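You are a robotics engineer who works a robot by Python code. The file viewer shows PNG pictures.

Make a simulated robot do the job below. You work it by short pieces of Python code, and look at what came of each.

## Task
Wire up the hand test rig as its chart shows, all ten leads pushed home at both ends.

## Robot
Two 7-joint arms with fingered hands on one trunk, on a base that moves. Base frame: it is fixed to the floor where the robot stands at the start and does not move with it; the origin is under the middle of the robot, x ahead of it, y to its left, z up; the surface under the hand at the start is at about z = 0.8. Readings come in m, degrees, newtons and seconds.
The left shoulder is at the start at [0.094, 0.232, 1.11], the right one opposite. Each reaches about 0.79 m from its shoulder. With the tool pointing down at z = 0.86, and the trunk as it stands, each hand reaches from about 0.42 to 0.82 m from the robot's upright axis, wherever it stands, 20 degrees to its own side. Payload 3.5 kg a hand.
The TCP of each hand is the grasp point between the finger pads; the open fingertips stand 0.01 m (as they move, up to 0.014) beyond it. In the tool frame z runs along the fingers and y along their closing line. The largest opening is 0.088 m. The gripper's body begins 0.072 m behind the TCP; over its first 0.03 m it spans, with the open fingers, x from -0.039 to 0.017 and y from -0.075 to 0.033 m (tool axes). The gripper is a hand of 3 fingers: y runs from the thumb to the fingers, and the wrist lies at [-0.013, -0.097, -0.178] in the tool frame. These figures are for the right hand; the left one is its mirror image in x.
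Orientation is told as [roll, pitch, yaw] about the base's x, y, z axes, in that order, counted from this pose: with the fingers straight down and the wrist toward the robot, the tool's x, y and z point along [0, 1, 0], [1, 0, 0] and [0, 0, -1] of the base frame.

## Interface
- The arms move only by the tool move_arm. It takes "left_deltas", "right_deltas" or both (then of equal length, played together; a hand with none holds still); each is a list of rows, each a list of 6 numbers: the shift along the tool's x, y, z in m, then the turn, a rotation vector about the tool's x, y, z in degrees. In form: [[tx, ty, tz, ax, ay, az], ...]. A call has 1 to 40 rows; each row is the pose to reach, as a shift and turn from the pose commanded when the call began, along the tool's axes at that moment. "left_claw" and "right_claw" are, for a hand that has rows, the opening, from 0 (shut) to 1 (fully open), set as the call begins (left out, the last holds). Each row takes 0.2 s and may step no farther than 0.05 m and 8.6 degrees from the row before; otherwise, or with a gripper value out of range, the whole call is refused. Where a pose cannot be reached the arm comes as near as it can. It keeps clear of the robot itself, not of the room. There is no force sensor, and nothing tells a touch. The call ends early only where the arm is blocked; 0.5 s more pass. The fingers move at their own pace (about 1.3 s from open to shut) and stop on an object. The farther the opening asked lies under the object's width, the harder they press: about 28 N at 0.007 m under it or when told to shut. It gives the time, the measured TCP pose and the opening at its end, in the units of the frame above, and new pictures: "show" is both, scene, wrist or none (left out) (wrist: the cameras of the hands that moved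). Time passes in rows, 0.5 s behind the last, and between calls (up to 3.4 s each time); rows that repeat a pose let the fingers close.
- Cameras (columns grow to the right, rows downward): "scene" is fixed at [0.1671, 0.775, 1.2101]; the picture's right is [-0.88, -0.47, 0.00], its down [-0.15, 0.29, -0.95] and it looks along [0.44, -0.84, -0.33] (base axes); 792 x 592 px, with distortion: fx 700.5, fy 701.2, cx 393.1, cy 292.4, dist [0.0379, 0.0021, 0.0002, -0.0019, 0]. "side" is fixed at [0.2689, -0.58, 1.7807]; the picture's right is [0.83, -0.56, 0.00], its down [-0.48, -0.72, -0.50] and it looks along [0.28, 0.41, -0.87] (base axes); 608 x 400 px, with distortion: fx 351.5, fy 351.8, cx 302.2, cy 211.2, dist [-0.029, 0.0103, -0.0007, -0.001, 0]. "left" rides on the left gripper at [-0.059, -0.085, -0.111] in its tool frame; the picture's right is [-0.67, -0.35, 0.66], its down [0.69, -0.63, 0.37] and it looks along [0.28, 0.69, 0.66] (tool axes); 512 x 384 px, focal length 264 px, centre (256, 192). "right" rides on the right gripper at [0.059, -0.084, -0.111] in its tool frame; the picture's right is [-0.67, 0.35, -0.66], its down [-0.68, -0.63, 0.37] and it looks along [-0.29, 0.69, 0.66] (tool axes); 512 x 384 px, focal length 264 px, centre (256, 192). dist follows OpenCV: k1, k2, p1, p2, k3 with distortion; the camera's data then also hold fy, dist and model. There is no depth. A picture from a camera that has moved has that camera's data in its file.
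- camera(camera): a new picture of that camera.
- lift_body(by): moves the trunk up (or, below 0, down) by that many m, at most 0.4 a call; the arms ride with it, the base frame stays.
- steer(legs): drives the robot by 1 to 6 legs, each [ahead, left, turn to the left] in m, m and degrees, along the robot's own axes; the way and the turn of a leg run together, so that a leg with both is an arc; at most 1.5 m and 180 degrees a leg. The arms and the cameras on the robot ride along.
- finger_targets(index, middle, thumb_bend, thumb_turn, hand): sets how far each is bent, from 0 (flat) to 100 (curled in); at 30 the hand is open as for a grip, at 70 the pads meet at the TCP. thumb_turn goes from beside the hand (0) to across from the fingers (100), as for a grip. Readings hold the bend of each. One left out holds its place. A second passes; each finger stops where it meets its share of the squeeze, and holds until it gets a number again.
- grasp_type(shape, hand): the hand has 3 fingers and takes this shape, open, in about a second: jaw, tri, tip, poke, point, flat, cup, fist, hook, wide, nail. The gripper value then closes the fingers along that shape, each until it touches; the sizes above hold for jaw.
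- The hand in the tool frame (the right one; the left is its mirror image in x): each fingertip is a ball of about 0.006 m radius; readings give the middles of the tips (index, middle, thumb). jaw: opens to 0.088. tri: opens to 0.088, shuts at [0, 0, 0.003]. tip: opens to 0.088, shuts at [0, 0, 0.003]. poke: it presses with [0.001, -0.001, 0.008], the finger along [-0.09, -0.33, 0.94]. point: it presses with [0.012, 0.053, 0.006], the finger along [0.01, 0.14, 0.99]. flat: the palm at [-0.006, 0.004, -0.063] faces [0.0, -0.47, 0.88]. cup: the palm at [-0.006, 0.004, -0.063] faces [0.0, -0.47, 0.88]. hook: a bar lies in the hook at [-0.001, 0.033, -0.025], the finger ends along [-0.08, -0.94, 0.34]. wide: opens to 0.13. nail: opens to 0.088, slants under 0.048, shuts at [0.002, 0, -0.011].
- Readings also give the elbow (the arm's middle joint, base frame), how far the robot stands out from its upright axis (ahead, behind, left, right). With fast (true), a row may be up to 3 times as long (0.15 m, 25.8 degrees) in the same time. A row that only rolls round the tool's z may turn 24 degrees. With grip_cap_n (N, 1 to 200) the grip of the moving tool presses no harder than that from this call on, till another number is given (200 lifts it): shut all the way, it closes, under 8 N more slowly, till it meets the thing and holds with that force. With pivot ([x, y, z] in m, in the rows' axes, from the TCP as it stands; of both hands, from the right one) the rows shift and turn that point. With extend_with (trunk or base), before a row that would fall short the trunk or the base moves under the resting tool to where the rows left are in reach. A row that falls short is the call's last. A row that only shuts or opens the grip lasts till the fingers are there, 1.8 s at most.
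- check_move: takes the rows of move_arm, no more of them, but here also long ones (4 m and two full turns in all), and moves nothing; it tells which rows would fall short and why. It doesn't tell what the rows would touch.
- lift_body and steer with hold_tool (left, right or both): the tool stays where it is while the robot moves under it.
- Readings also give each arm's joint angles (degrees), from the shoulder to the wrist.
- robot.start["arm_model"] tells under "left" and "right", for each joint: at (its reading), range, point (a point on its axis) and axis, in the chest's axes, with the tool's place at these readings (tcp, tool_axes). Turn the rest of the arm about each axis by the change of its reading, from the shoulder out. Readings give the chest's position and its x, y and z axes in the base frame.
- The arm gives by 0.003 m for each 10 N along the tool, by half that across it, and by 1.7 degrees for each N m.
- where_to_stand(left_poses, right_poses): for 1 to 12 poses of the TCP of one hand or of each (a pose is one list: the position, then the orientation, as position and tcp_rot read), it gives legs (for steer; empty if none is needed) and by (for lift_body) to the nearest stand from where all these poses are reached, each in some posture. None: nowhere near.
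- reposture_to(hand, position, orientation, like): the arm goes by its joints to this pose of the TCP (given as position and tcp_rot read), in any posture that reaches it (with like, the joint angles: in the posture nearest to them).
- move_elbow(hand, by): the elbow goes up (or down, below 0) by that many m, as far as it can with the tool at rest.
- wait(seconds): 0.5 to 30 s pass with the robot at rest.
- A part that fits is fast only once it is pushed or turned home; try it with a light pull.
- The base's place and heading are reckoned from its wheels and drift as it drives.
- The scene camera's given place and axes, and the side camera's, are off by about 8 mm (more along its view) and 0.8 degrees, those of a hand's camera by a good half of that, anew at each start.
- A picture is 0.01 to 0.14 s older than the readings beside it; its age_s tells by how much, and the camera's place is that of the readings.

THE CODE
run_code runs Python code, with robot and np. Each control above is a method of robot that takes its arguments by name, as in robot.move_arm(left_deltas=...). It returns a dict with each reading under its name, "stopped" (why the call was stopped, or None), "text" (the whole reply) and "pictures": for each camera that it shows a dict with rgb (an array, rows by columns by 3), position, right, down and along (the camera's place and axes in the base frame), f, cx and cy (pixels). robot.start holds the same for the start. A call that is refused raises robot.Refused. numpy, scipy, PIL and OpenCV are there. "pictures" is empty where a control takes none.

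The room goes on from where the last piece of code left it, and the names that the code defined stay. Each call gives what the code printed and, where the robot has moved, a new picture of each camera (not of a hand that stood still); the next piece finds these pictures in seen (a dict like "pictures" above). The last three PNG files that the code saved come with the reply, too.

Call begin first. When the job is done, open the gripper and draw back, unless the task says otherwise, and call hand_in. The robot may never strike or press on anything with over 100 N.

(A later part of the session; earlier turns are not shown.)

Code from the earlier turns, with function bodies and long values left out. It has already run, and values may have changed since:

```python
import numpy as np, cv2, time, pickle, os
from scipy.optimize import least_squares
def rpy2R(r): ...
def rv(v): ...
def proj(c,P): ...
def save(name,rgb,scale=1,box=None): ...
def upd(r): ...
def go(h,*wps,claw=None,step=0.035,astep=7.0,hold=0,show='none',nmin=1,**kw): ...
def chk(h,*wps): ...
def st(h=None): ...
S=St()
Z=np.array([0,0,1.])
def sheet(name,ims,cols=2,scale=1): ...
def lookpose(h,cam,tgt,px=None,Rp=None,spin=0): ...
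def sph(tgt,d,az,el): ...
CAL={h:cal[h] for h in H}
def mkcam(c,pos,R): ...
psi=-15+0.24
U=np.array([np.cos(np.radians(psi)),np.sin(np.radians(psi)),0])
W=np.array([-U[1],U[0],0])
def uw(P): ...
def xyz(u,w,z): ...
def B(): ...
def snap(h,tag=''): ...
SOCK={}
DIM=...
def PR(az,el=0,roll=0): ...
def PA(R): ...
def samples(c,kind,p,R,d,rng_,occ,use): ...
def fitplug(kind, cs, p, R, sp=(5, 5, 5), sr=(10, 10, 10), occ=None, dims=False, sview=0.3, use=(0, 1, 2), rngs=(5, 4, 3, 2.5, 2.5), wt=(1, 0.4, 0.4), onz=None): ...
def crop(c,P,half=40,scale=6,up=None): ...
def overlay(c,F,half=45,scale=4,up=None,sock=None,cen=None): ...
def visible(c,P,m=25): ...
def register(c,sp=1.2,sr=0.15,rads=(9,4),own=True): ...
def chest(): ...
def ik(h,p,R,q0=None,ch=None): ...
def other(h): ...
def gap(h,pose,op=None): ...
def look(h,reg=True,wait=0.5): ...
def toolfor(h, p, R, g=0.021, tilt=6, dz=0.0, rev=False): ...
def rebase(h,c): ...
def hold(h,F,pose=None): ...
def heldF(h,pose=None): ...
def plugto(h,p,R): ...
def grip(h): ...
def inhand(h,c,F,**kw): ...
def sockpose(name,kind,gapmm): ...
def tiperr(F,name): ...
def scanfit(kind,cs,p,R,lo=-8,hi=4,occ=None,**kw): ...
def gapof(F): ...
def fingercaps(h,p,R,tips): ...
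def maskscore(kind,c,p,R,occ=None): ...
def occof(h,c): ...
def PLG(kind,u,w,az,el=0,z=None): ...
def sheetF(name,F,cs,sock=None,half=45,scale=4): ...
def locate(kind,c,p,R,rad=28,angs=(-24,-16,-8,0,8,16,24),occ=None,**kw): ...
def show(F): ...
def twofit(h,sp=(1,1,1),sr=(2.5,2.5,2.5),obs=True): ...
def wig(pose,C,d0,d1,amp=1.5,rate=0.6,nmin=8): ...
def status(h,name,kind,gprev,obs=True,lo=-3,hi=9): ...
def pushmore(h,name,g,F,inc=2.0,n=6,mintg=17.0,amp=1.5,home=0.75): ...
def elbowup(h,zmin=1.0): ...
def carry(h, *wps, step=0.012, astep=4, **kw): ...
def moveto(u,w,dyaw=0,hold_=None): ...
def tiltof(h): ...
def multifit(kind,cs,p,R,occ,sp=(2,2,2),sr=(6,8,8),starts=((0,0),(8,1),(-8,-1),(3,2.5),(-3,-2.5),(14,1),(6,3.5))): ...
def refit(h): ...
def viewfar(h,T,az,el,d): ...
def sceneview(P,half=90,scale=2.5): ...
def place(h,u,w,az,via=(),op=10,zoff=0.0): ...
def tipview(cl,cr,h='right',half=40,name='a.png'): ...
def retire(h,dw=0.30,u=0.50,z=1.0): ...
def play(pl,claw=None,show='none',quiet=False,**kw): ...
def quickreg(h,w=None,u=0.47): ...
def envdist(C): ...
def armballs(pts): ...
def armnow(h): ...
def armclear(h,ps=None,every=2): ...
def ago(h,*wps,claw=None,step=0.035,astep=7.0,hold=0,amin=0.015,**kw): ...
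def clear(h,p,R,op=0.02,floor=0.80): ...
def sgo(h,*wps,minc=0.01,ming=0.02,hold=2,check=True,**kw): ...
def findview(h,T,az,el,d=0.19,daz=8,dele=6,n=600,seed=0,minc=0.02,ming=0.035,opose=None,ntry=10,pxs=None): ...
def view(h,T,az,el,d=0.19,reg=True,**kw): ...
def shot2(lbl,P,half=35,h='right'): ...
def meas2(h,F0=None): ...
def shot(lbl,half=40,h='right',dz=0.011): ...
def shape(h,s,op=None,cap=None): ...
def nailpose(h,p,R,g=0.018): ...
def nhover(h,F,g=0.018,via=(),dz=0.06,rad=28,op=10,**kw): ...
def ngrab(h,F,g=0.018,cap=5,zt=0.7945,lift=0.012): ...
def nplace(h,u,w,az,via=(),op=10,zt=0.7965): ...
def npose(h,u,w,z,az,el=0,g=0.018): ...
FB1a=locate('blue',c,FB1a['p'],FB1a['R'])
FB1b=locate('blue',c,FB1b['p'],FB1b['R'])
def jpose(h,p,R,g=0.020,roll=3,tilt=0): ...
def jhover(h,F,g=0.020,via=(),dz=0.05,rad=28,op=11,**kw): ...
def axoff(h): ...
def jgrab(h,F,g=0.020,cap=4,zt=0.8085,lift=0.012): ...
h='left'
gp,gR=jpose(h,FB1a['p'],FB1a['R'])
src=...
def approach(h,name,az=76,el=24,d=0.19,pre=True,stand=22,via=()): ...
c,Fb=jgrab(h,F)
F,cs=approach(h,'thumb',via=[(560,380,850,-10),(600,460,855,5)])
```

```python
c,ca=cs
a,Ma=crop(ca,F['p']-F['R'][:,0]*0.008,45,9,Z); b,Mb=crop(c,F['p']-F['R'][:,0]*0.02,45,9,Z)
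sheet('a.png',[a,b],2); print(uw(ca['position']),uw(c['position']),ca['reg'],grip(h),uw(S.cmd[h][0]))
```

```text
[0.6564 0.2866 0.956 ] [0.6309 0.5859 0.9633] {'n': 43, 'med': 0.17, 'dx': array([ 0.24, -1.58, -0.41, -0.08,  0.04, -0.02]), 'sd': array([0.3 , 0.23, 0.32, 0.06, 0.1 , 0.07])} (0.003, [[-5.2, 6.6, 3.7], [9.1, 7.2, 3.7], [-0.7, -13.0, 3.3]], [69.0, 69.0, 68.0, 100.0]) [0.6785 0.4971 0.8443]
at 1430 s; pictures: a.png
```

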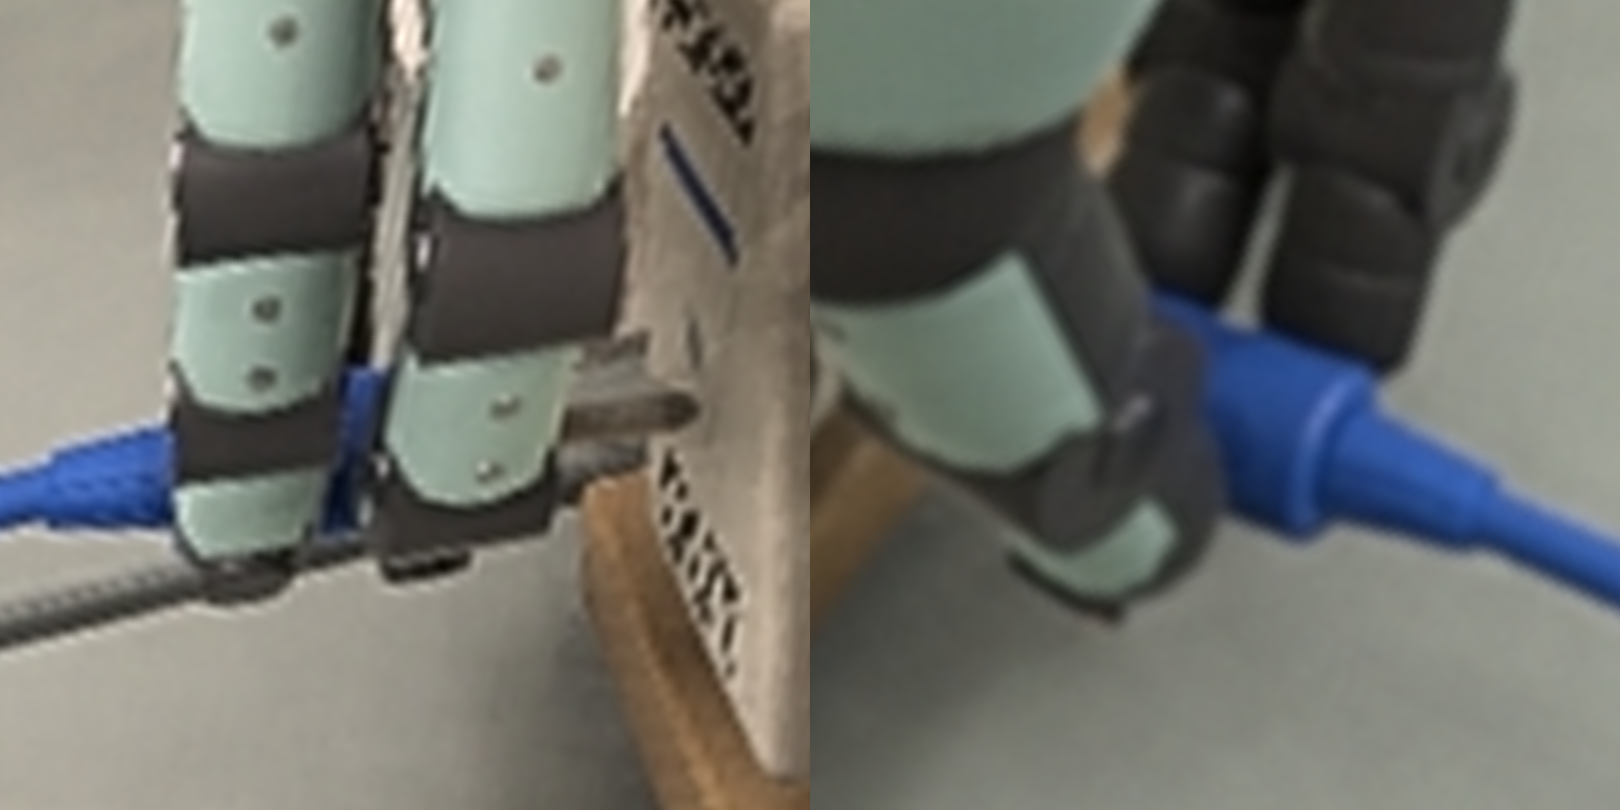

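```python
src='''
def unM(M_,xy): return np.linalg.solve(M_[:,:2],np.array(xy,float)-M_[:,2])
def ptfit(F0,obs,sp=5,sr=10):
    # obs: (camera, pixel, x along plug in mm)
    a0=PA(F0['R'])
    def un(x): return F0['p']+B()@x[:3]/1000,PR(a0[0]+x[3],a0[1]+x[4])
    def f(x):
        p,R=un(x); return np.r_[np.concatenate([(proj(c,p+R[:,0]*s/1000)[0]-uv)/0.5 for c,uv,s in obs]),x[:3]/sp,x[3:]/sr]
    sol=least_squares(f,np.zeros(5)); p,R=un(sol.x); print('res px',(sol.fun[:-5]*0.5).round(1)); return dict(kind=F0['kind'],p=p,R=R,n=0,med=0)
'''
open('lib38.py','w').write(src); exec(src)
F2=ptfit(F,[(ca,unM(Ma,(697,408)),14),(ca,unM(Ma,(45,492)),-39),(c,unM(Mb,(680,512)),-39),(c,unM(Mb,(520,452)),-29)])
print(show(F2),tiperr(F2,'thumb'))
F3=fitplug('blue',cs,F2['p'],F2['R'],sp=(1,1,1),sr=(1,2,2),occ=occof(h,c),rngs=(2.5,2.5),wt=(1,1,0.7)); print(show(F3),tiperr(F3,'thumb'),F3['inl'])
sheet('a.png',[overlay(c_,F_,45,5,Z,SOCK['thumb']) for F_ in (F2,F3) for c_ in cs],2)
hold(h,F3); print(S.held[h]['p'],axoff(h),tiltof(h))
```

```text
res px [-0.4 -1.7 -1.  -1.4 -1.6  2.1 -0.7 -0.7]
front [698.  496.2 837.4] ang [-6.1 -2.3  0. ] n 0 med 0.00 q  [-2.97 -5.58 -2.38]
front [697.7 497.6 836.4] ang [-4.3 -4.2  0.1] n 103 med 0.23 q  [-3.3  -3.72 -3.85] 54.91041475106695
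[ 0.0198 -0.0011  0.006 ] 6.485713772251583 -1.4447189772340008
at 1430 s; pictures: a.png
```

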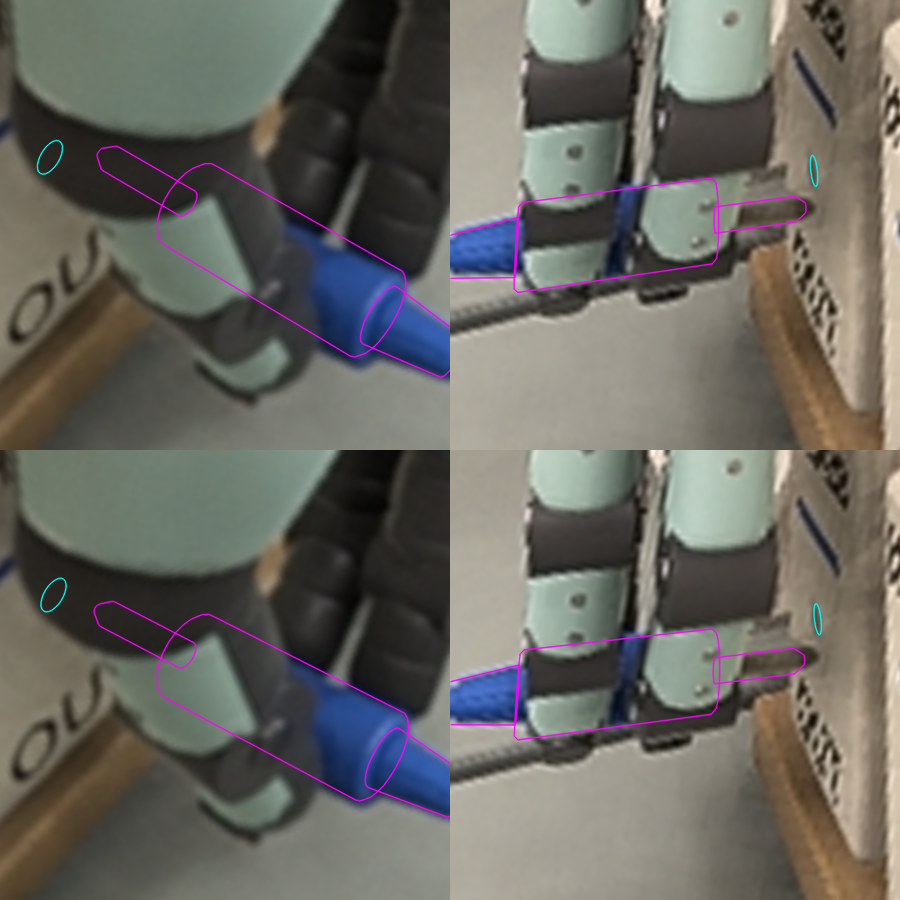

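```python
go(h,(S.cmd[h][0]-U*0.02,None),step=0.01)
Fp=place(h,660,490,0,op=11)
go(h,(S.cmd[h][0]+Z*0.02-U*0.02,None),hold=1)
c=look(h); rebase(h,c); Fp=locate('blue',c,Fp['p'],Fp['R'],occ=occof(h,c)); print(show(Fp),c['reg']['n'])
save('a.png',overlay(c,Fp,60,5))
```

```text
front [659.9 491.7 805.7] ang [ 3.9  0.1 -0. ] n 83 med 0.04 q 1.14 30
at 1441 s; pictures: scene, left, side, a.png
```

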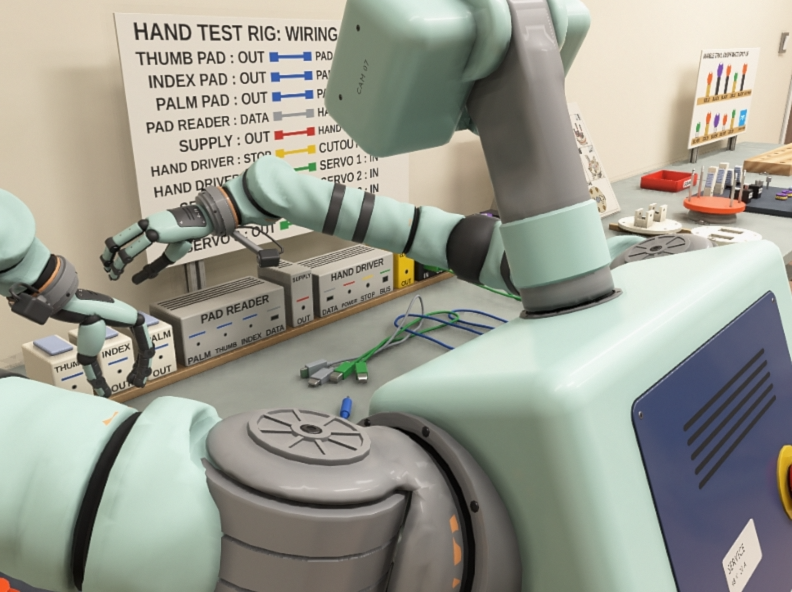

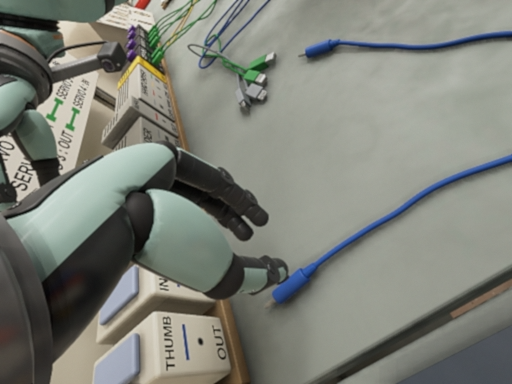

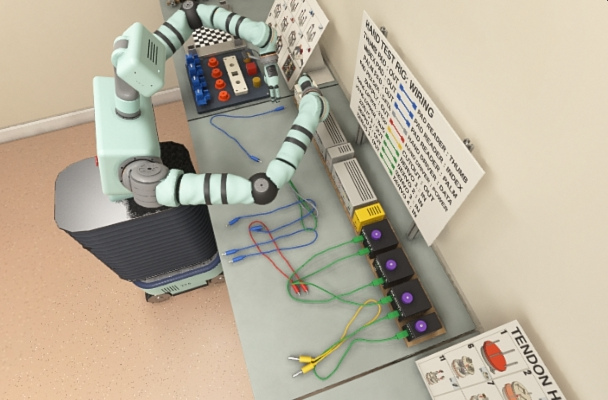

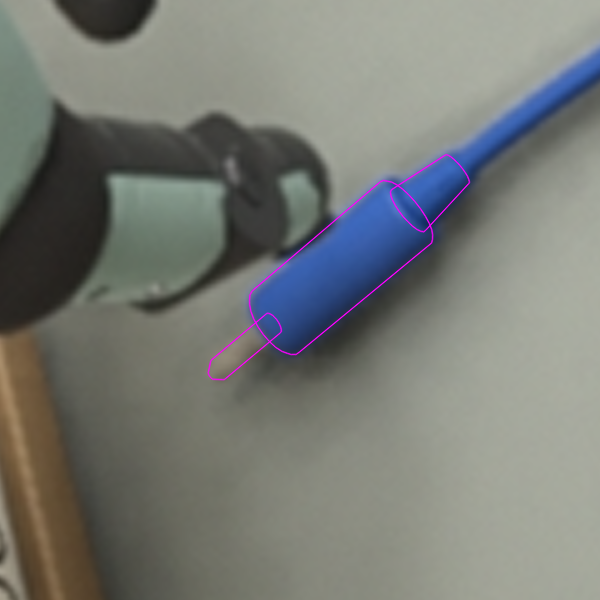

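```python
src='''
_fcj=globals().get('_fcj',fingercaps)
def fingercaps(h,p,R,tips):
    tips=np.asarray(tips)
    if tips[0][2]>-0.004: return _fcj(h,p,R,tips)
    out=[]; sx=1 if h=='left' else -1
    Ks=[[[0,0,0,6.6],[-sx*.5,17,-3,7.5],[-sx*2,30,-22,8.5],[-sx*4,28,-58,9]],[[0,0,0,6.6],[sx*1,9,14,7.5],[sx*3,34,17,9],[sx*4,28,-22,9]],[[0,0,0,7],[0,-25,-9,9.5],[0,-25,-30,11],[0,-22,-45,15]]]
    for t,K in zip(tips,Ks):
        K=np.array(K)/1000
        for a,b in zip(K[:-1],K[1:]):
            n=int(np.linalg.norm(b[:3]-a[:3])/0.004)+1
            for i in range(n): q=a+(b-a)*i/n; out.append((p+R@(t+q[:3]),q[3]))
    return out
_samples=globals().get('_samples',samples)
def samples(c,kind,p,R,d,rng_,occ,use): return _samples(c,kind,p,R,d,rng_,occ,c.get('use',use))
def own(h):
    c=look(h); c['use']=(0,2); rebase(h,c); return c
def rfit(h,cs,F0,wide=False):
    occ=occof(h,cs[0]); kw=dict(occ=occ,wt=(1,0.8,0.5),sview=0.5)
    if not wide: return fitplug(F0['kind'],cs,F0['p'],F0['R'],sp=(1.5,1.5,1.5),sr=(3,3,3),rngs=(4,3,2.5,2.5),**kw)
    best=None; piv=F0['p']-F0['R'][:,0]*0.018
    for e in (0,5,-5,10,16,24):
        for a in (0,-5,5):
            Rn=F0['R']@rv([0,-e,a]); F=fitplug(F0['kind'],cs,piv+Rn[:,0]*0.018,Rn,sp=(2,2,2),sr=(5,5,5),rngs=(4,3,2.5),**kw)
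            sc_=F['inl']+0.1*sum(maskscore(F['kind'],c,F['p'],F['R'],occ) for c in cs)
            if best is None or sc_>best[0]: best=(sc_,F)
    return fitplug(F0['kind'],cs,best[1]['p'],best[1]['R'],sp=(2,2,2),sr=(5,5,5),rngs=(2.5,2.5),**kw)
def rep(F,name,cs): print(' reg',[c['reg']['n'] for c in cs],'n',F['n'],'inl %.0f'%F['inl'],'tip',tiperr(F,name),'ang',PA(F['R']).round(1),'voff',np.linalg.norm(F['voff'],axis=1).round(1))
'''
open('lib39.py','w').write(src); exec(src)
go(h,(S.cmd[h][0]+Z*0.01,None)); 
c,F=nhover(h,Fp,g=0.020,dz=0.07); assert F['q']>0.8
c,Fb=ngrab(h,F,g=0.020,cap=6)
name='thumb'; s_=SOCK[name]; L=14
carry(h,(s_[0]*1000-L-35,s_[1]*1000,838,0),(s_[0]*1000-L-12,s_[1]*1000,s_[2]*1000,0),step=0.012,astep=5,hold=0)
ca=view('right',xyz(*s_)-U*0.02,-74,20,0.17,daz=5); print(uw(ca['position']))
c=own(h); F=rfit(h,[c,ca],heldF(h),True); hold(h,F); rep(F,name,[c,ca]); sheetF('a.png',F,[c,ca],name,45,7)
```

```text
nhover front [659.9 491.7 805.7] ang [ 4.   0.1 -0. ] n 124 med 0.05 q 1.17 reg 28
nheld front [658.  492.5 818.3] ang [3.2 0.7 0. ] n 101 med 0.28 q  [ 16.1  -1.7 -11.4] (0.0076, [[-2.5, 7.6, -11.2], [7.1, -3.1, -48.1], [-1.7, -12.9, -12.2]], [75.0, 100.0, 50.0, 100.0])
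[0.6381 0.3018 0.9585]
 reg [0, 54] n 118 inl 83 tip [-10.39  -2.44  -2.32] ang [-2.7  0.8  0.4] voff [0.4 0.4]
at 1460 s; pictures: scene, right, left, side, a.png
```

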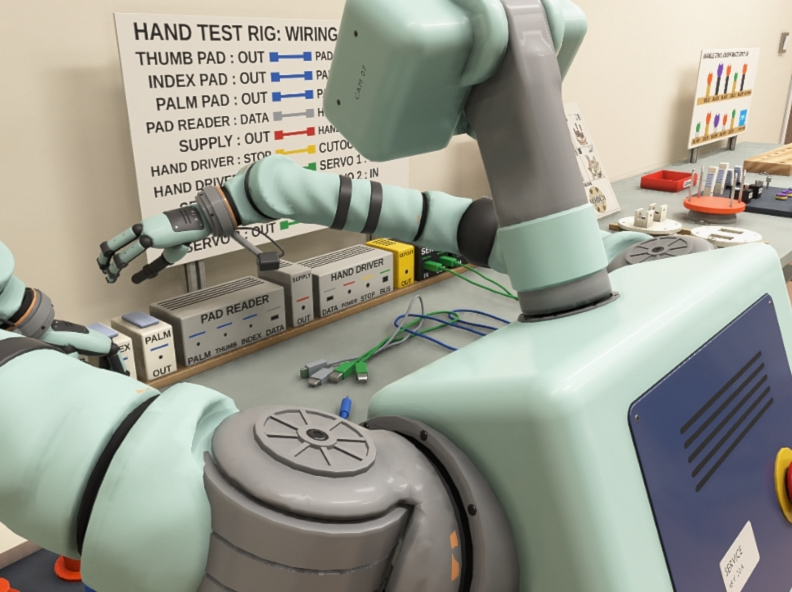

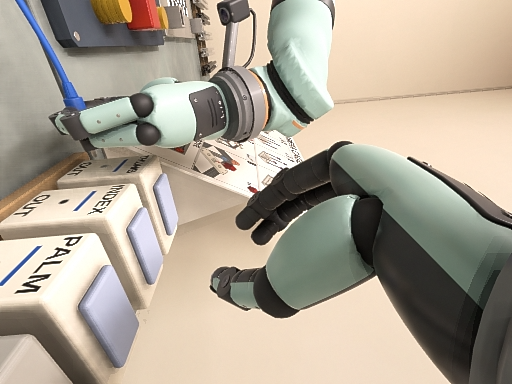

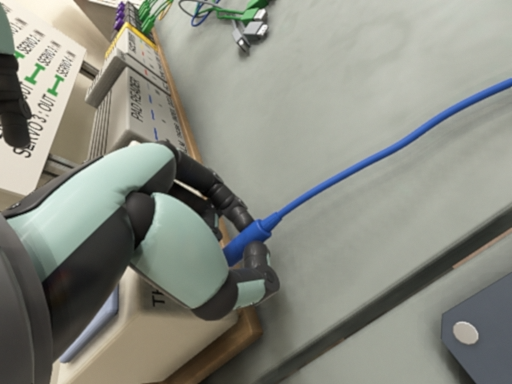

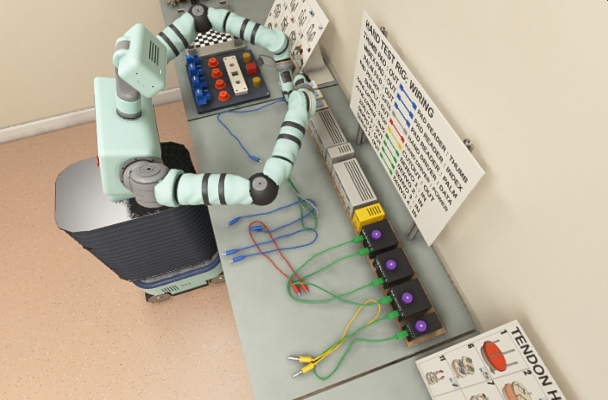

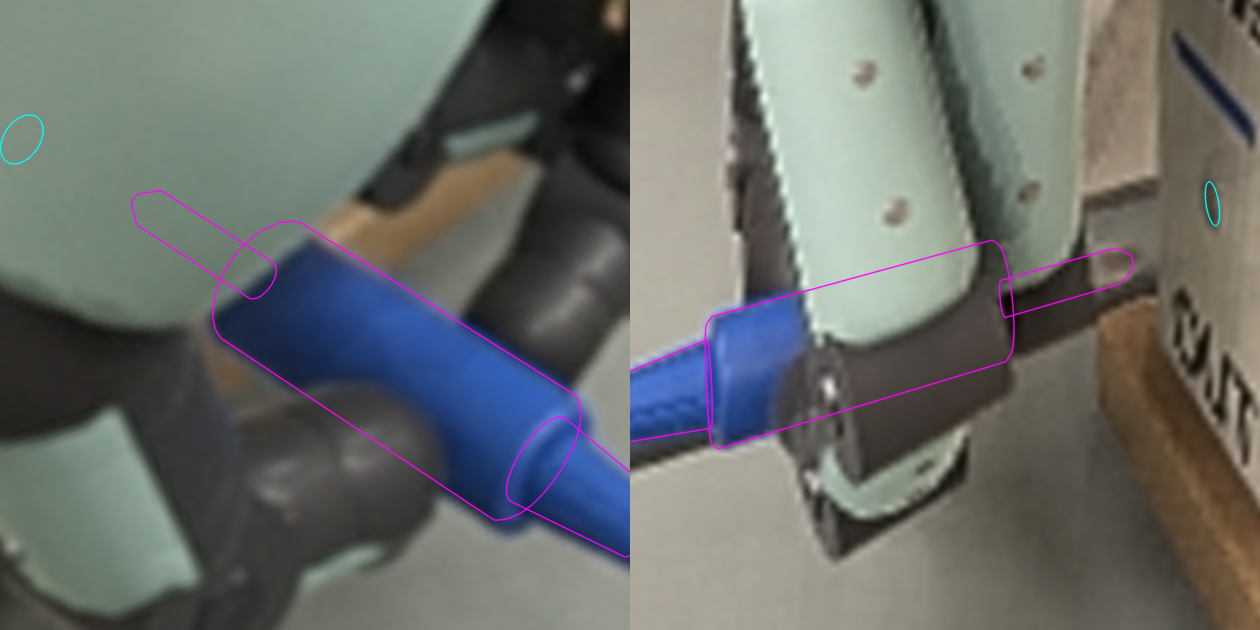

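```python
o='right'; T=xyz(*s_)-U*0.015; rg=np.random.default_rng(0); res=[]; sg=-1
for k in range(2500):
    a=-74+rg.uniform(-8,8); e=rg.uniform(4,18); dd=rg.uniform(0.13,0.22)
    px=[(rg.uniform(60,200),rg.uniform(60,320)),(rg.uniform(150,400),rg.uniform(50,120))][k%3==0]; sp_=rg.uniform(-180,180)
    pose=lookpose(o,sph(T,dd,a,e),T,px,rpy2R([0,0,psi+40]),sp_)
    c_=clear(o,*pose)[0]; g=gap(o,pose)
    if c_<0.012 or g<0.02: continue
    q,er,pts=ik(o,*pose); Cb,r=armballs(pts); ac=float((envdist(Cb)-r).min())
    res.append((a,e,dd,*px,sp_,c_,g,er,ac,q[3],*uw(pose[0]),*uw(pts[3])))
res=np.array(res); print(len(res)); ok=res[(res[:,8]<3)&(res[:,9]>0.01)]; print(len(ok)); np.set_printoptions(linewidth=200,precision=3); print(ok[np.argsort(ok[:,2])][:25])
```

```text
49
23
[[ -73.083   10.778    0.139   73.288   63.591 -176.984    0.016    0.024    0.009    0.022   91.372    0.609    0.503    0.903    0.467    0.058    0.958]
 [ -78.085   17.095    0.168  137.029   85.656  171.898    0.015    0.023    0.009    0.037   93.96     0.615    0.481    0.898    0.462    0.042    0.988]
 [ -73.476   13.827    0.173   96.788  146.023 -178.98     0.018    0.025    0.009    0.043   98.801    0.613    0.482    0.879    0.462    0.047    1.02 ]
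 [ -70.363    9.4      0.174   90.23    77.315 -166.549    0.025    0.027    0.008    0.031  100.33     0.612    0.475    0.916    0.452    0.024    0.943]
 [ -66.333   11.497    0.188  120.073   72.288  177.246    0.015    0.046    0.007    0.021  105.195    0.595    0.474    0.9      0.443    0.015    0.92 ]
 [ -69.055    5.306    0.189  112.541  172.017 -162.775    0.015    0.02     0.008    0.03   104.222    0.62     0.47     0.878    0.451    0.02     0.958]
 [ -77.698    9.05     0.199   85.866   75.35  -143.338    0.023    0.025    0.009    0.055   96.236    0.649    0.434    0.947    0.446    0.007    0.97 ]
 [ -70.996   16.926    0.199  114.279   72.485 -161.135    0.044    0.025    0.008    0.072  105.081    0.622    0.461    0.938    0.448    0.01     0.977]
 [ -72.287   13.59     0.199   93.781   85.864  -82.845    0.025    0.028    0.004    0.043   90.958    0.734    0.418    0.936    0.447    0.027    0.91 ]
 [ -69.771   10.074    0.2    128.602   87.447 -160.76     0.035    0.024    0.007    0.041  106.009    0.621    0.454    0.924    0.438    0.004    0.923]
 [ -71.491    7.009    0.2     70.452   68.107 -131.593    0.031    0.03     0.008    0.05   101.557    0.652    0.429    0.953    0.436   -0.002    0.932]
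 [ -66.751    6.006    0.202  121.455  125.922 -164.865    0.019    0.035    0.006    0.025  107.97     0.611    0.459    0.897    0.433    0.004    0.903]
 [ -77.205   16.386    0.205  162.486   65.701  161.648    0.018    0.044    0.009    0.028   97.809    0.6      0.444    0.903    0.446    0.008    0.966]
 [ -79.869   11.218    0.211  123.997   83.804 -147.238    0.018    0.023    0.009    0.064   97.177    0.654    0.429    0.944    0.444    0.003    0.987]
 [ -66.556   15.559    0.213  180.002  128.019  178.785    0.021    0.021    0.006    0.028  110.589    0.619    0.46     0.898    0.431    0.008    0.89 ]
 [ -78.546   15.543    0.214  156.627   56.407  171.968    0.023    0.046    0.009    0.036   98.736    0.606    0.434    0.921    0.441   -0.       0.966]
 [ -74.525   10.671    0.214   62.944  317.422 -159.607    0.013    0.044    0.005    0.019   97.831    0.6      0.435    0.846    0.438    0.029    0.881]
 [ -75.616   10.836    0.214  168.635   71.336 -154.936    0.035    0.022    0.007    0.048  103.809    0.646    0.431    0.94     0.434   -0.004    0.927]
 [ -71.521   16.639    0.215  104.969  212.13  -162.305    0.037    0.028    0.007    0.026  104.633    0.615    0.45     0.883    0.436    0.019    0.888]
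 [ -68.91    12.771    0.216  111.717  203.679 -127.63     0.059    0.02     0.006    0.014  101.889    0.637    0.449    0.91     0.435    0.026    0.876]
 [ -69.515    5.082    0.217  110.943  150.173 -158.007    0.03     0.038    0.008    0.037  108.103    0.612    0.44     0.896    0.436   -0.008    0.954]
 [ -66.038   14.618    0.218   79.57   176.943 -162.101    0.043    0.046    0.008    0.017  110.34     0.597    0.454    0.895    0.426    0.008    0.879]
 [ -75.233    7.977    0.22   153.323   65.133 -109.514    0.033    0.031    0.008    0.053   99.536    0.708    0.402    0.942    0.432   -0.002    0.915]]
at 1460 s; pictures: none, as the robot has not moved
```

```python
src='''
def cmdcam(h,c):
    t,Rc=CAL[h]; p,R=S.cmd[h]; d=mkcam(c,p+R@t,R@Rc); return d
def own(h,wait=0.5,nmin=10):
    if wait: upd(robot.wait(seconds=wait))
    c0=cmdcam(h,snap(h)); c=register(c0,sp=0.8,sr=0.15)
    if c['reg']['n']>=nmin: c['e']=rebase(h,c)
    else: n=c['reg']['n']; c=dict(c0); c['reg']=dict(n=0,n0=n); c['e']=None
    c['use']=(0,2); S.pics[-1]=c; return c
'''
open('lib40.py','w').write(src); exec(src)
for gm in (44,32,24,18):
    go(h,plugto(h,*sockpose(name,'blue',gm)),step=0.006,astep=2,hold=1)
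    c=own(h); ca=look('right',wait=0); F=rfit(h,[c,ca],heldF(h)); hold(h,F); print(gm,c['reg'].get('n0'),c['e'],(S.held[h]['p']*1000).round(1)); rep(F,name,[c,ca])
sheetF('a.png',F,[c,ca],name,40,8); save('b.png',crop(ca,xyz(*s_)-U*0.008,20,16,Z)[0])
```

```text
44 None (array([0.9, 0.1, 0.8]), array([-0.24,  0.02,  0.1 ])) [ 16.1  -0.5 -10.7]
 reg [58, 58] n 124 inl 88 tip [-30.58   0.26   0.8 ] ang [-0.4 -0.6 -0.2] voff [0.1 0.1]
32 None (array([ 0.4,  0.1, -0.2]), array([-0.  , -0.  ,  0.06])) [ 16.4  -0.6 -10.3]
 reg [50, 58] n 128 inl 97 tip [-17.36   0.49  -0.32] ang [1.2 1.1 0.1] voff [0.1 0.2]
24 None (array([-0.3, -0.7,  0.7]), array([-0.17,  0.02, -0.03])) [ 16.   -1.2 -11. ]
 reg [34, 56] n 129 inl 101 tip [-10.72   0.14   1.57] ang [ 0.7  0.8 -0.1] voff [0.2 0.2]
18 None (array([ 0.1,  0.1, -0.6]), array([ 0.08, -0.03, -0.03])) [ 16.1  -1.6 -11.5]
 reg [32, 50] n 126 inl 97 tip [-3.83  0.39 -0.03] ang [0.  0.3 0.1] voff [0.1 0.2]
at 1467 s; pictures: scene, left, side, a.png, b.png
```

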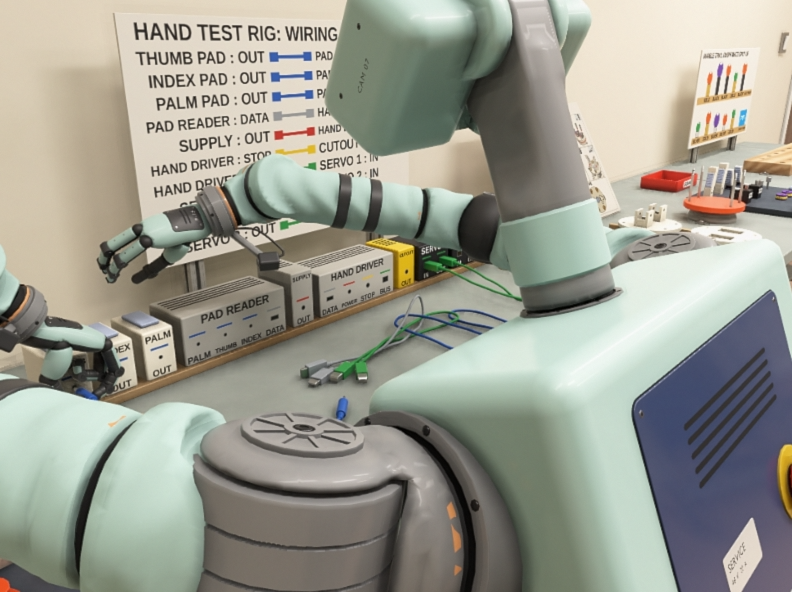

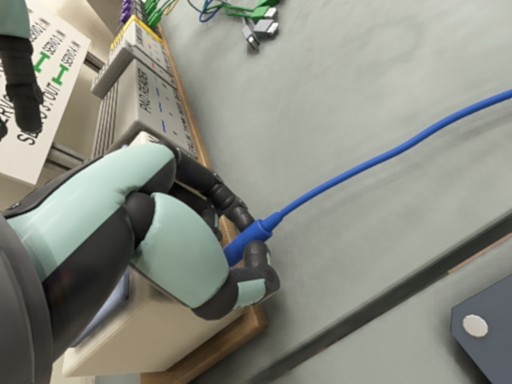

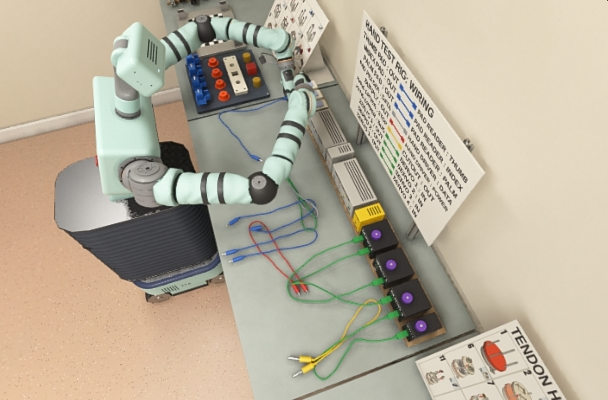

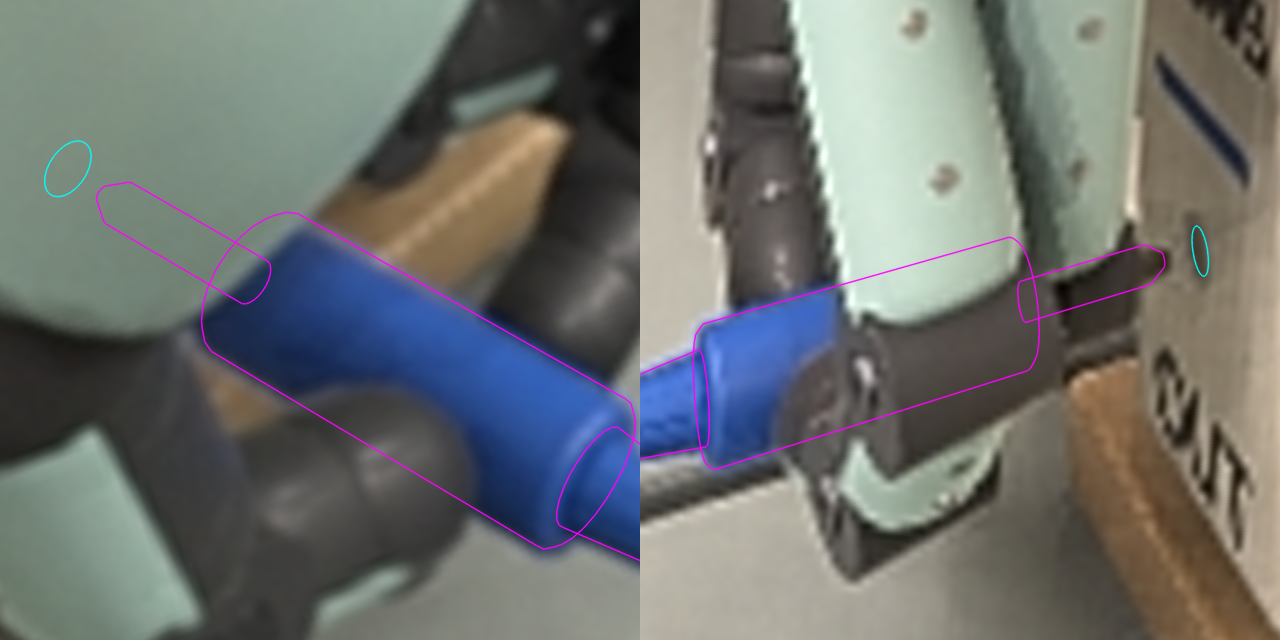

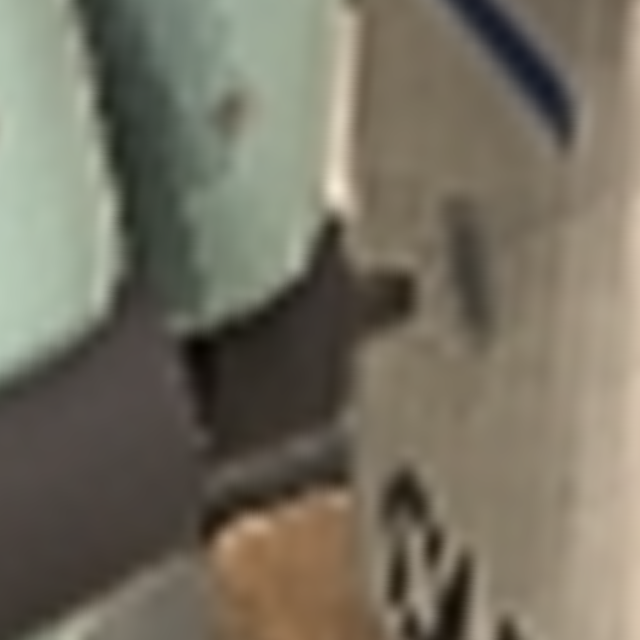

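```python
src='''
def nstatus(h,name):
    c=own(h); ca=look(other(h),wait=0); F0=heldF(h); occ=occof(h,c); kind=F0['kind']
    F=scanfit(kind,[c,ca],F0['p'],F0['R'],lo=-4,hi=2,occ=occ,sp=(2,1.5,1.5),sr=(3,4,4),sview=0.5); hold(h,F); g=gapof(F); F['tg']=(S.uface-uw(S.cmd[h][0])[0])*1000
    print(' tcp gap %.1f e %s | plug gap %.1f tip %s ang %s inl %.0f inhand %s w %s'%(F['tg'],c['e'] and c['e'][0],g,tiperr(F,name),PA(F['R']).round(1),F['inl'],(S.held[h]['p']*1000).round(1),S.r[h+'_gripper_width']))
    return g,F,[c,ca]
def nfeed(h,name,g,want,inc=2.5,amp=1.0,mintg=21.5):
    C=xyz(*SOCK[name]); stall=0; F=dict(tg=(S.uface-uw(S.cmd[h][0])[0])*1000); L=DIM[S.held[h]['kind']][3]; cs=None
    for k in range(14):
        step=min(inc,g-want+0.3,F['tg']-mintg)
        if step<0.7: break
        play({h:wig(S.cmd[h],C,0,step,amp,nmin=6)}); g0=g; g,F,cs=nstatus(h,name); a=PA(F['R'])
        stall=stall+1 if g0-g<0.45*step else 0
        if stall>=2 or max(abs(a[:2]))>7: print('stall'); break
    return g,F,cs
'''
open('lib41.py','w').write(src); exec(src)
go(h,plugto(h,*sockpose(name,'blue',15.5)),step=0.002,hold=1)
g,F,cs=nfeed(h,name,15.5,6)
sheet('a.png',[overlay(c_,F,40,6,Z) for c_ in cs]+[crop(cs[1],xyz(*s_)-U*0.008,20,12,Z)[0]],3)
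```

```text
tcp gap 30.0 e [-0.5 -0.  -0.1] | plug gap 13.7 tip [ 0.3  -0.03  0.26] ang [-0.2  0.5  0. ] inl 103 inhand [ 15.9  -1.6 -11.8] w 0.0064
 tcp gap 27.5 e [ 0.1 -0.4  0.6] | plug gap 11.6 tip [ 2.39 -0.63  1.3 ] ang [-0.6  1.3 -0. ] inl 107 inhand [ 15.4  -1.5 -12. ] w 0.0065
 tcp gap 25.7 e [-0.7 -0.4 -0.1] | plug gap 10.2 tip [ 3.77 -0.44  1.29] ang [ 0.6  1.8 -0. ] inl 104 inhand [ 15.   -1.8 -11.9] w 0.0065
 tcp gap 22.9 e [ 0.3  0.6 -0.3] | plug gap 7.5 tip [ 6.51 -0.21  1.25] ang [-0.6  2.   0.1] inl 107 inhand [ 14.9  -1.8 -12.1] w 0.0064
 tcp gap 21.8 e [-0.3  0.1  0.2] | plug gap 7.0 tip [ 7.02 -0.42  1.45] ang [-1.2  1.7  0.1] inl 109 inhand [ 14.3  -1.6 -12.1] w 0.0065
at 1478 s; pictures: scene, left, side, a.png
```

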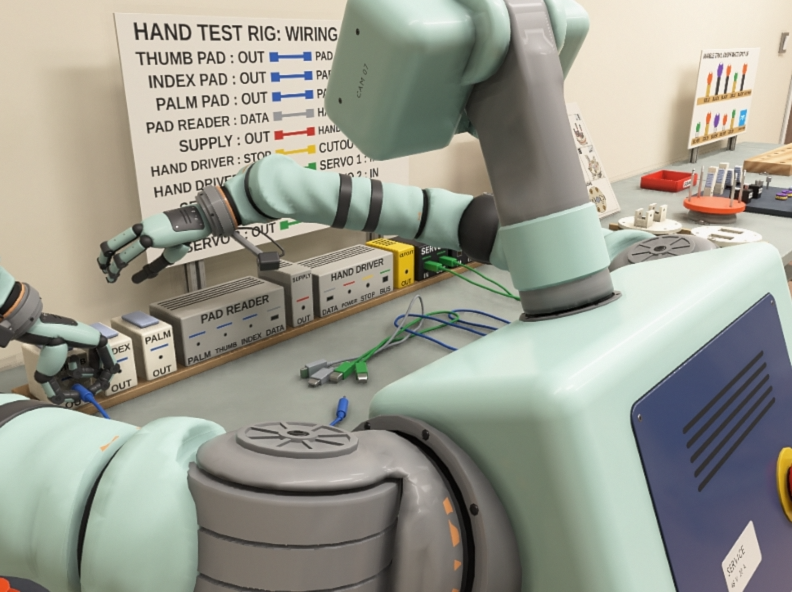

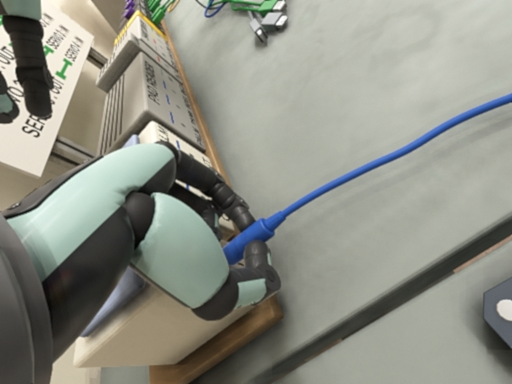

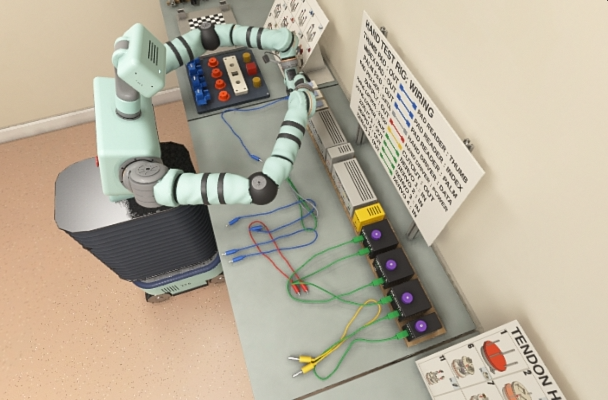

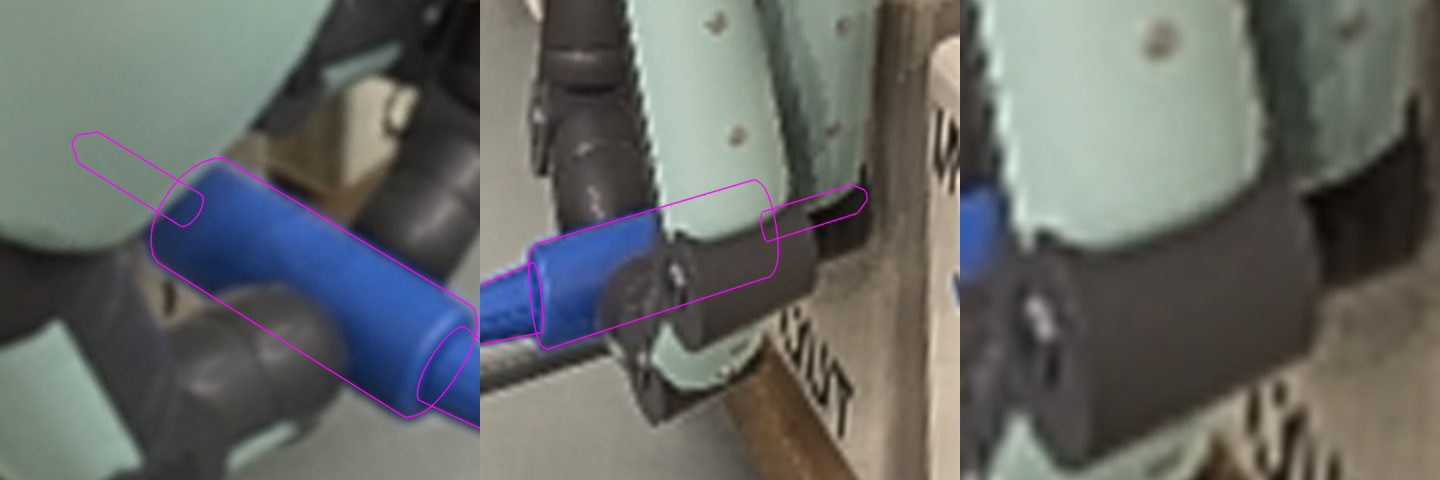

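```python
src='''
def nletgo(h,op=8):
    kind=S.held[h]['kind']; go(h,(None,None),claw=(DIM[kind][1]+op)/88,hold=5)
    tp,tR=S.cmd[h]; go(h,(tp-U*0.002,None),(tp+Z*0.025-U*0.005,None),(tp+Z*0.07-U*0.05,None),step=0.01,hold=1)
def seen_in(h,name,kind,g,save_='a.png',lo=-5,hi=4):
    c=own(h); c['use']=(0,1,2); cs=[look(other(h),wait=0),c]; C=xyz(*SOCK[name]); cs=[c for c in cs if visible(c,C-U*0.025,12)]
    occ=dict(balls=fingercaps(h,*S.cmd[h],S.r[h+'_fingertips']),uface=True)
    F=scanfit(kind,cs,*sockpose(name,kind,g),lo=lo,hi=hi,occ=occ,sr=(3,5,5),sp=(2,1.5,1.5)); print('SEEN',name,show(F),'gap',gapof(F),'tip',tiperr(F,name),[c['reg']['n'] for c in cs])
    if save_: sheet(save_,[overlay(c_,F,40,5,Z) for c_ in cs]+[crop(cs[0],C,20,10,Z)[0]],3)
    return F,cs
'''
open('lib42.py','w').write(src); exec(src)
nletgo(h); F,cs=seen_in(h,name,'blue',7)
```

```text
SEEN thumb front [708.1 498.6 840.2] ang [-1.1  1.4  0. ] n 123 med 0.11 q  gap 6.8 tip [ 7.17 -1.98  1.35] [51, 0]
at 1484 s; pictures: scene, left, side, a.png
```

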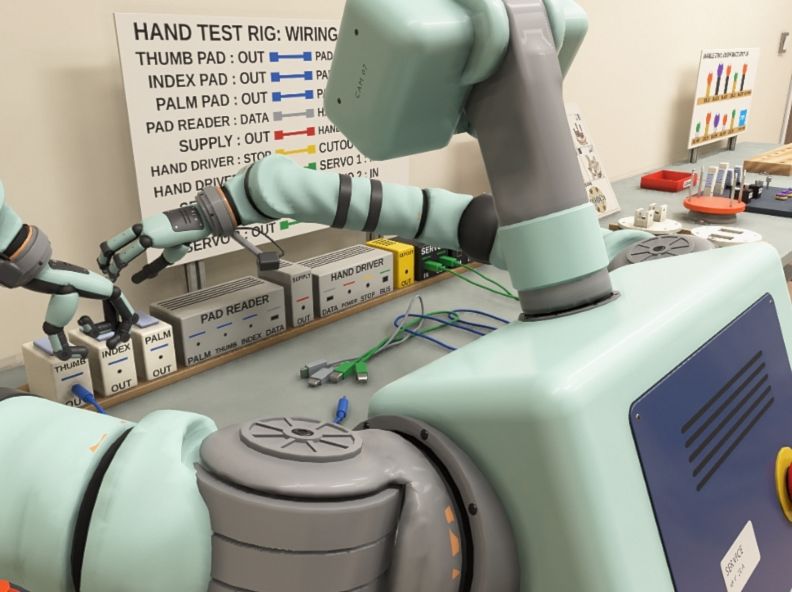

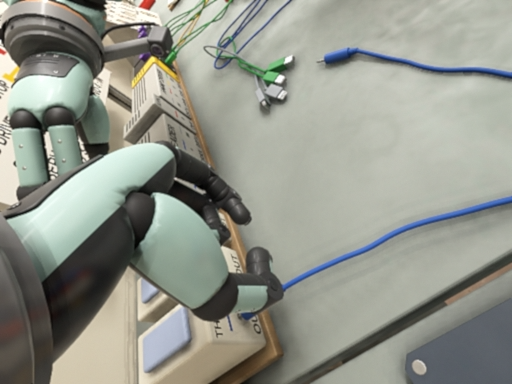

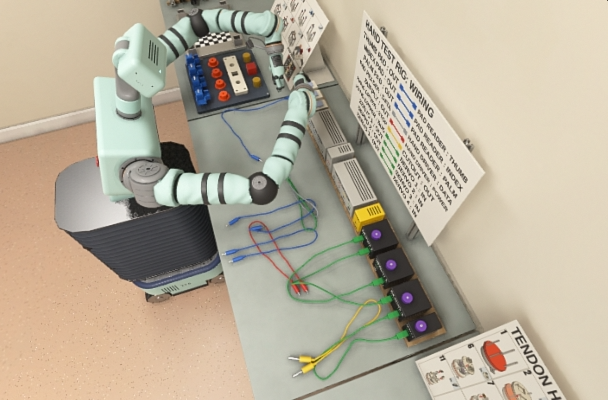

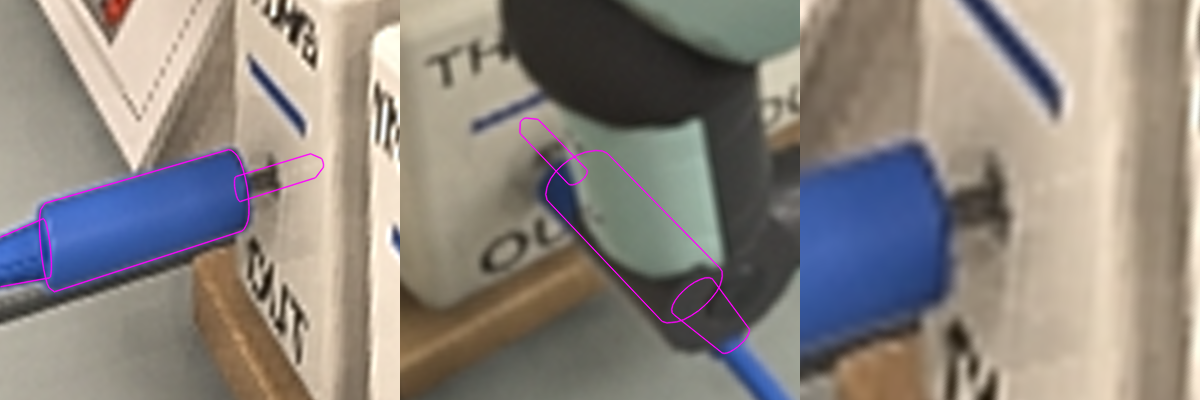

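```python
src='''
def jregrip(h,name,kind,g0,g=21.5,tilt=3,cap=16,op=9,dz=0.003):
    p,R=sockpose(name,kind,g0); tp,tR=toolfor(h,p,R,g/1000,tilt,dz=dz)
    if S.r[h+'_shape']!='jaw': shape(h,'jaw',DIM[kind][1]+op,cap); go(h,(None,None),hold=2)
    sgo(h,(tp+Z*0.05-U*0.03,tR),(tp+Z*0.025-U*0.003,tR),claw=(DIM[kind][1]+op)/88,minc=0.0,step=0.02,ming=0.01,hold=1)
    c=own(h); go(h,(tp,tR),step=0.005,hold=1); c=own(h); print(' regrip e',c['e']); go(h,(tp,tR),step=0.003,astep=1.5,hold=1)
    go(h,(None,None),claw=max(0,DIM[kind][1]-8.5)/88,hold=5,grip_cap_n=cap); hold(h,dict(kind=kind,p=p,R=R))
    return status(h,name,kind,g0)
'''
open('lib43.py','w').write(src); exec(src)
g,F,cs=jregrip(h,name,'blue',6.8); print(grip(h))
g,F,cs=pushmore(h,name,g,F,inc=2.5,n=5,mintg=18.5,amp=1.0,home=1.0); print(grip(h))
sheetF('a.png',F,cs,None,40,6)
```

```text
regrip e None
 tcp gap 27.6 lag [0.7 0.6 0.3] | plug gap 7.1 off [-0.6  0.6] ang [-0.5  1.2  0. ] n 75 w 0.0093
(0.0093, [[-4.8, 9.8, 2.6], [7.8, 10.0, 4.3], [-0.7, -9.2, 2.2]], [68.0, 67.0, 66.0, 100.0])
 tcp gap 28.6 lag [-2.8 -0.9  0.3] | plug gap 9.2 off [-1.2  1.1] ang [ 0.1  1.7 -0. ] n 79 w 0.009
 tcp gap 24.9 lag [-1.6  0.7  0.7] | plug gap 5.6 off [-0.6  0.5] ang [-1.   1.2  0. ] n 76 w 0.009
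 tcp gap 25.1 lag [-4.3 -0.2  0.3] | plug gap 5.9 off [-0.8  0.6] ang [ 0.1  1.3 -0. ] n 77 w 0.0094
 tcp gap 23.0 lag [-4.7  0.7  1.1] | plug gap 3.5 off [-0.7  0.4] ang [-0.8  0.2  0. ] n 82 w 0.0094
(0.0094, [[-4.8, 9.8, 2.6], [7.8, 10.0, 4.3], [-0.1, -9.3, 1.8]], [68.0, 67.0, 66.0, 100.0])
at 1504 s; pictures: scene, left, side, a.png
```

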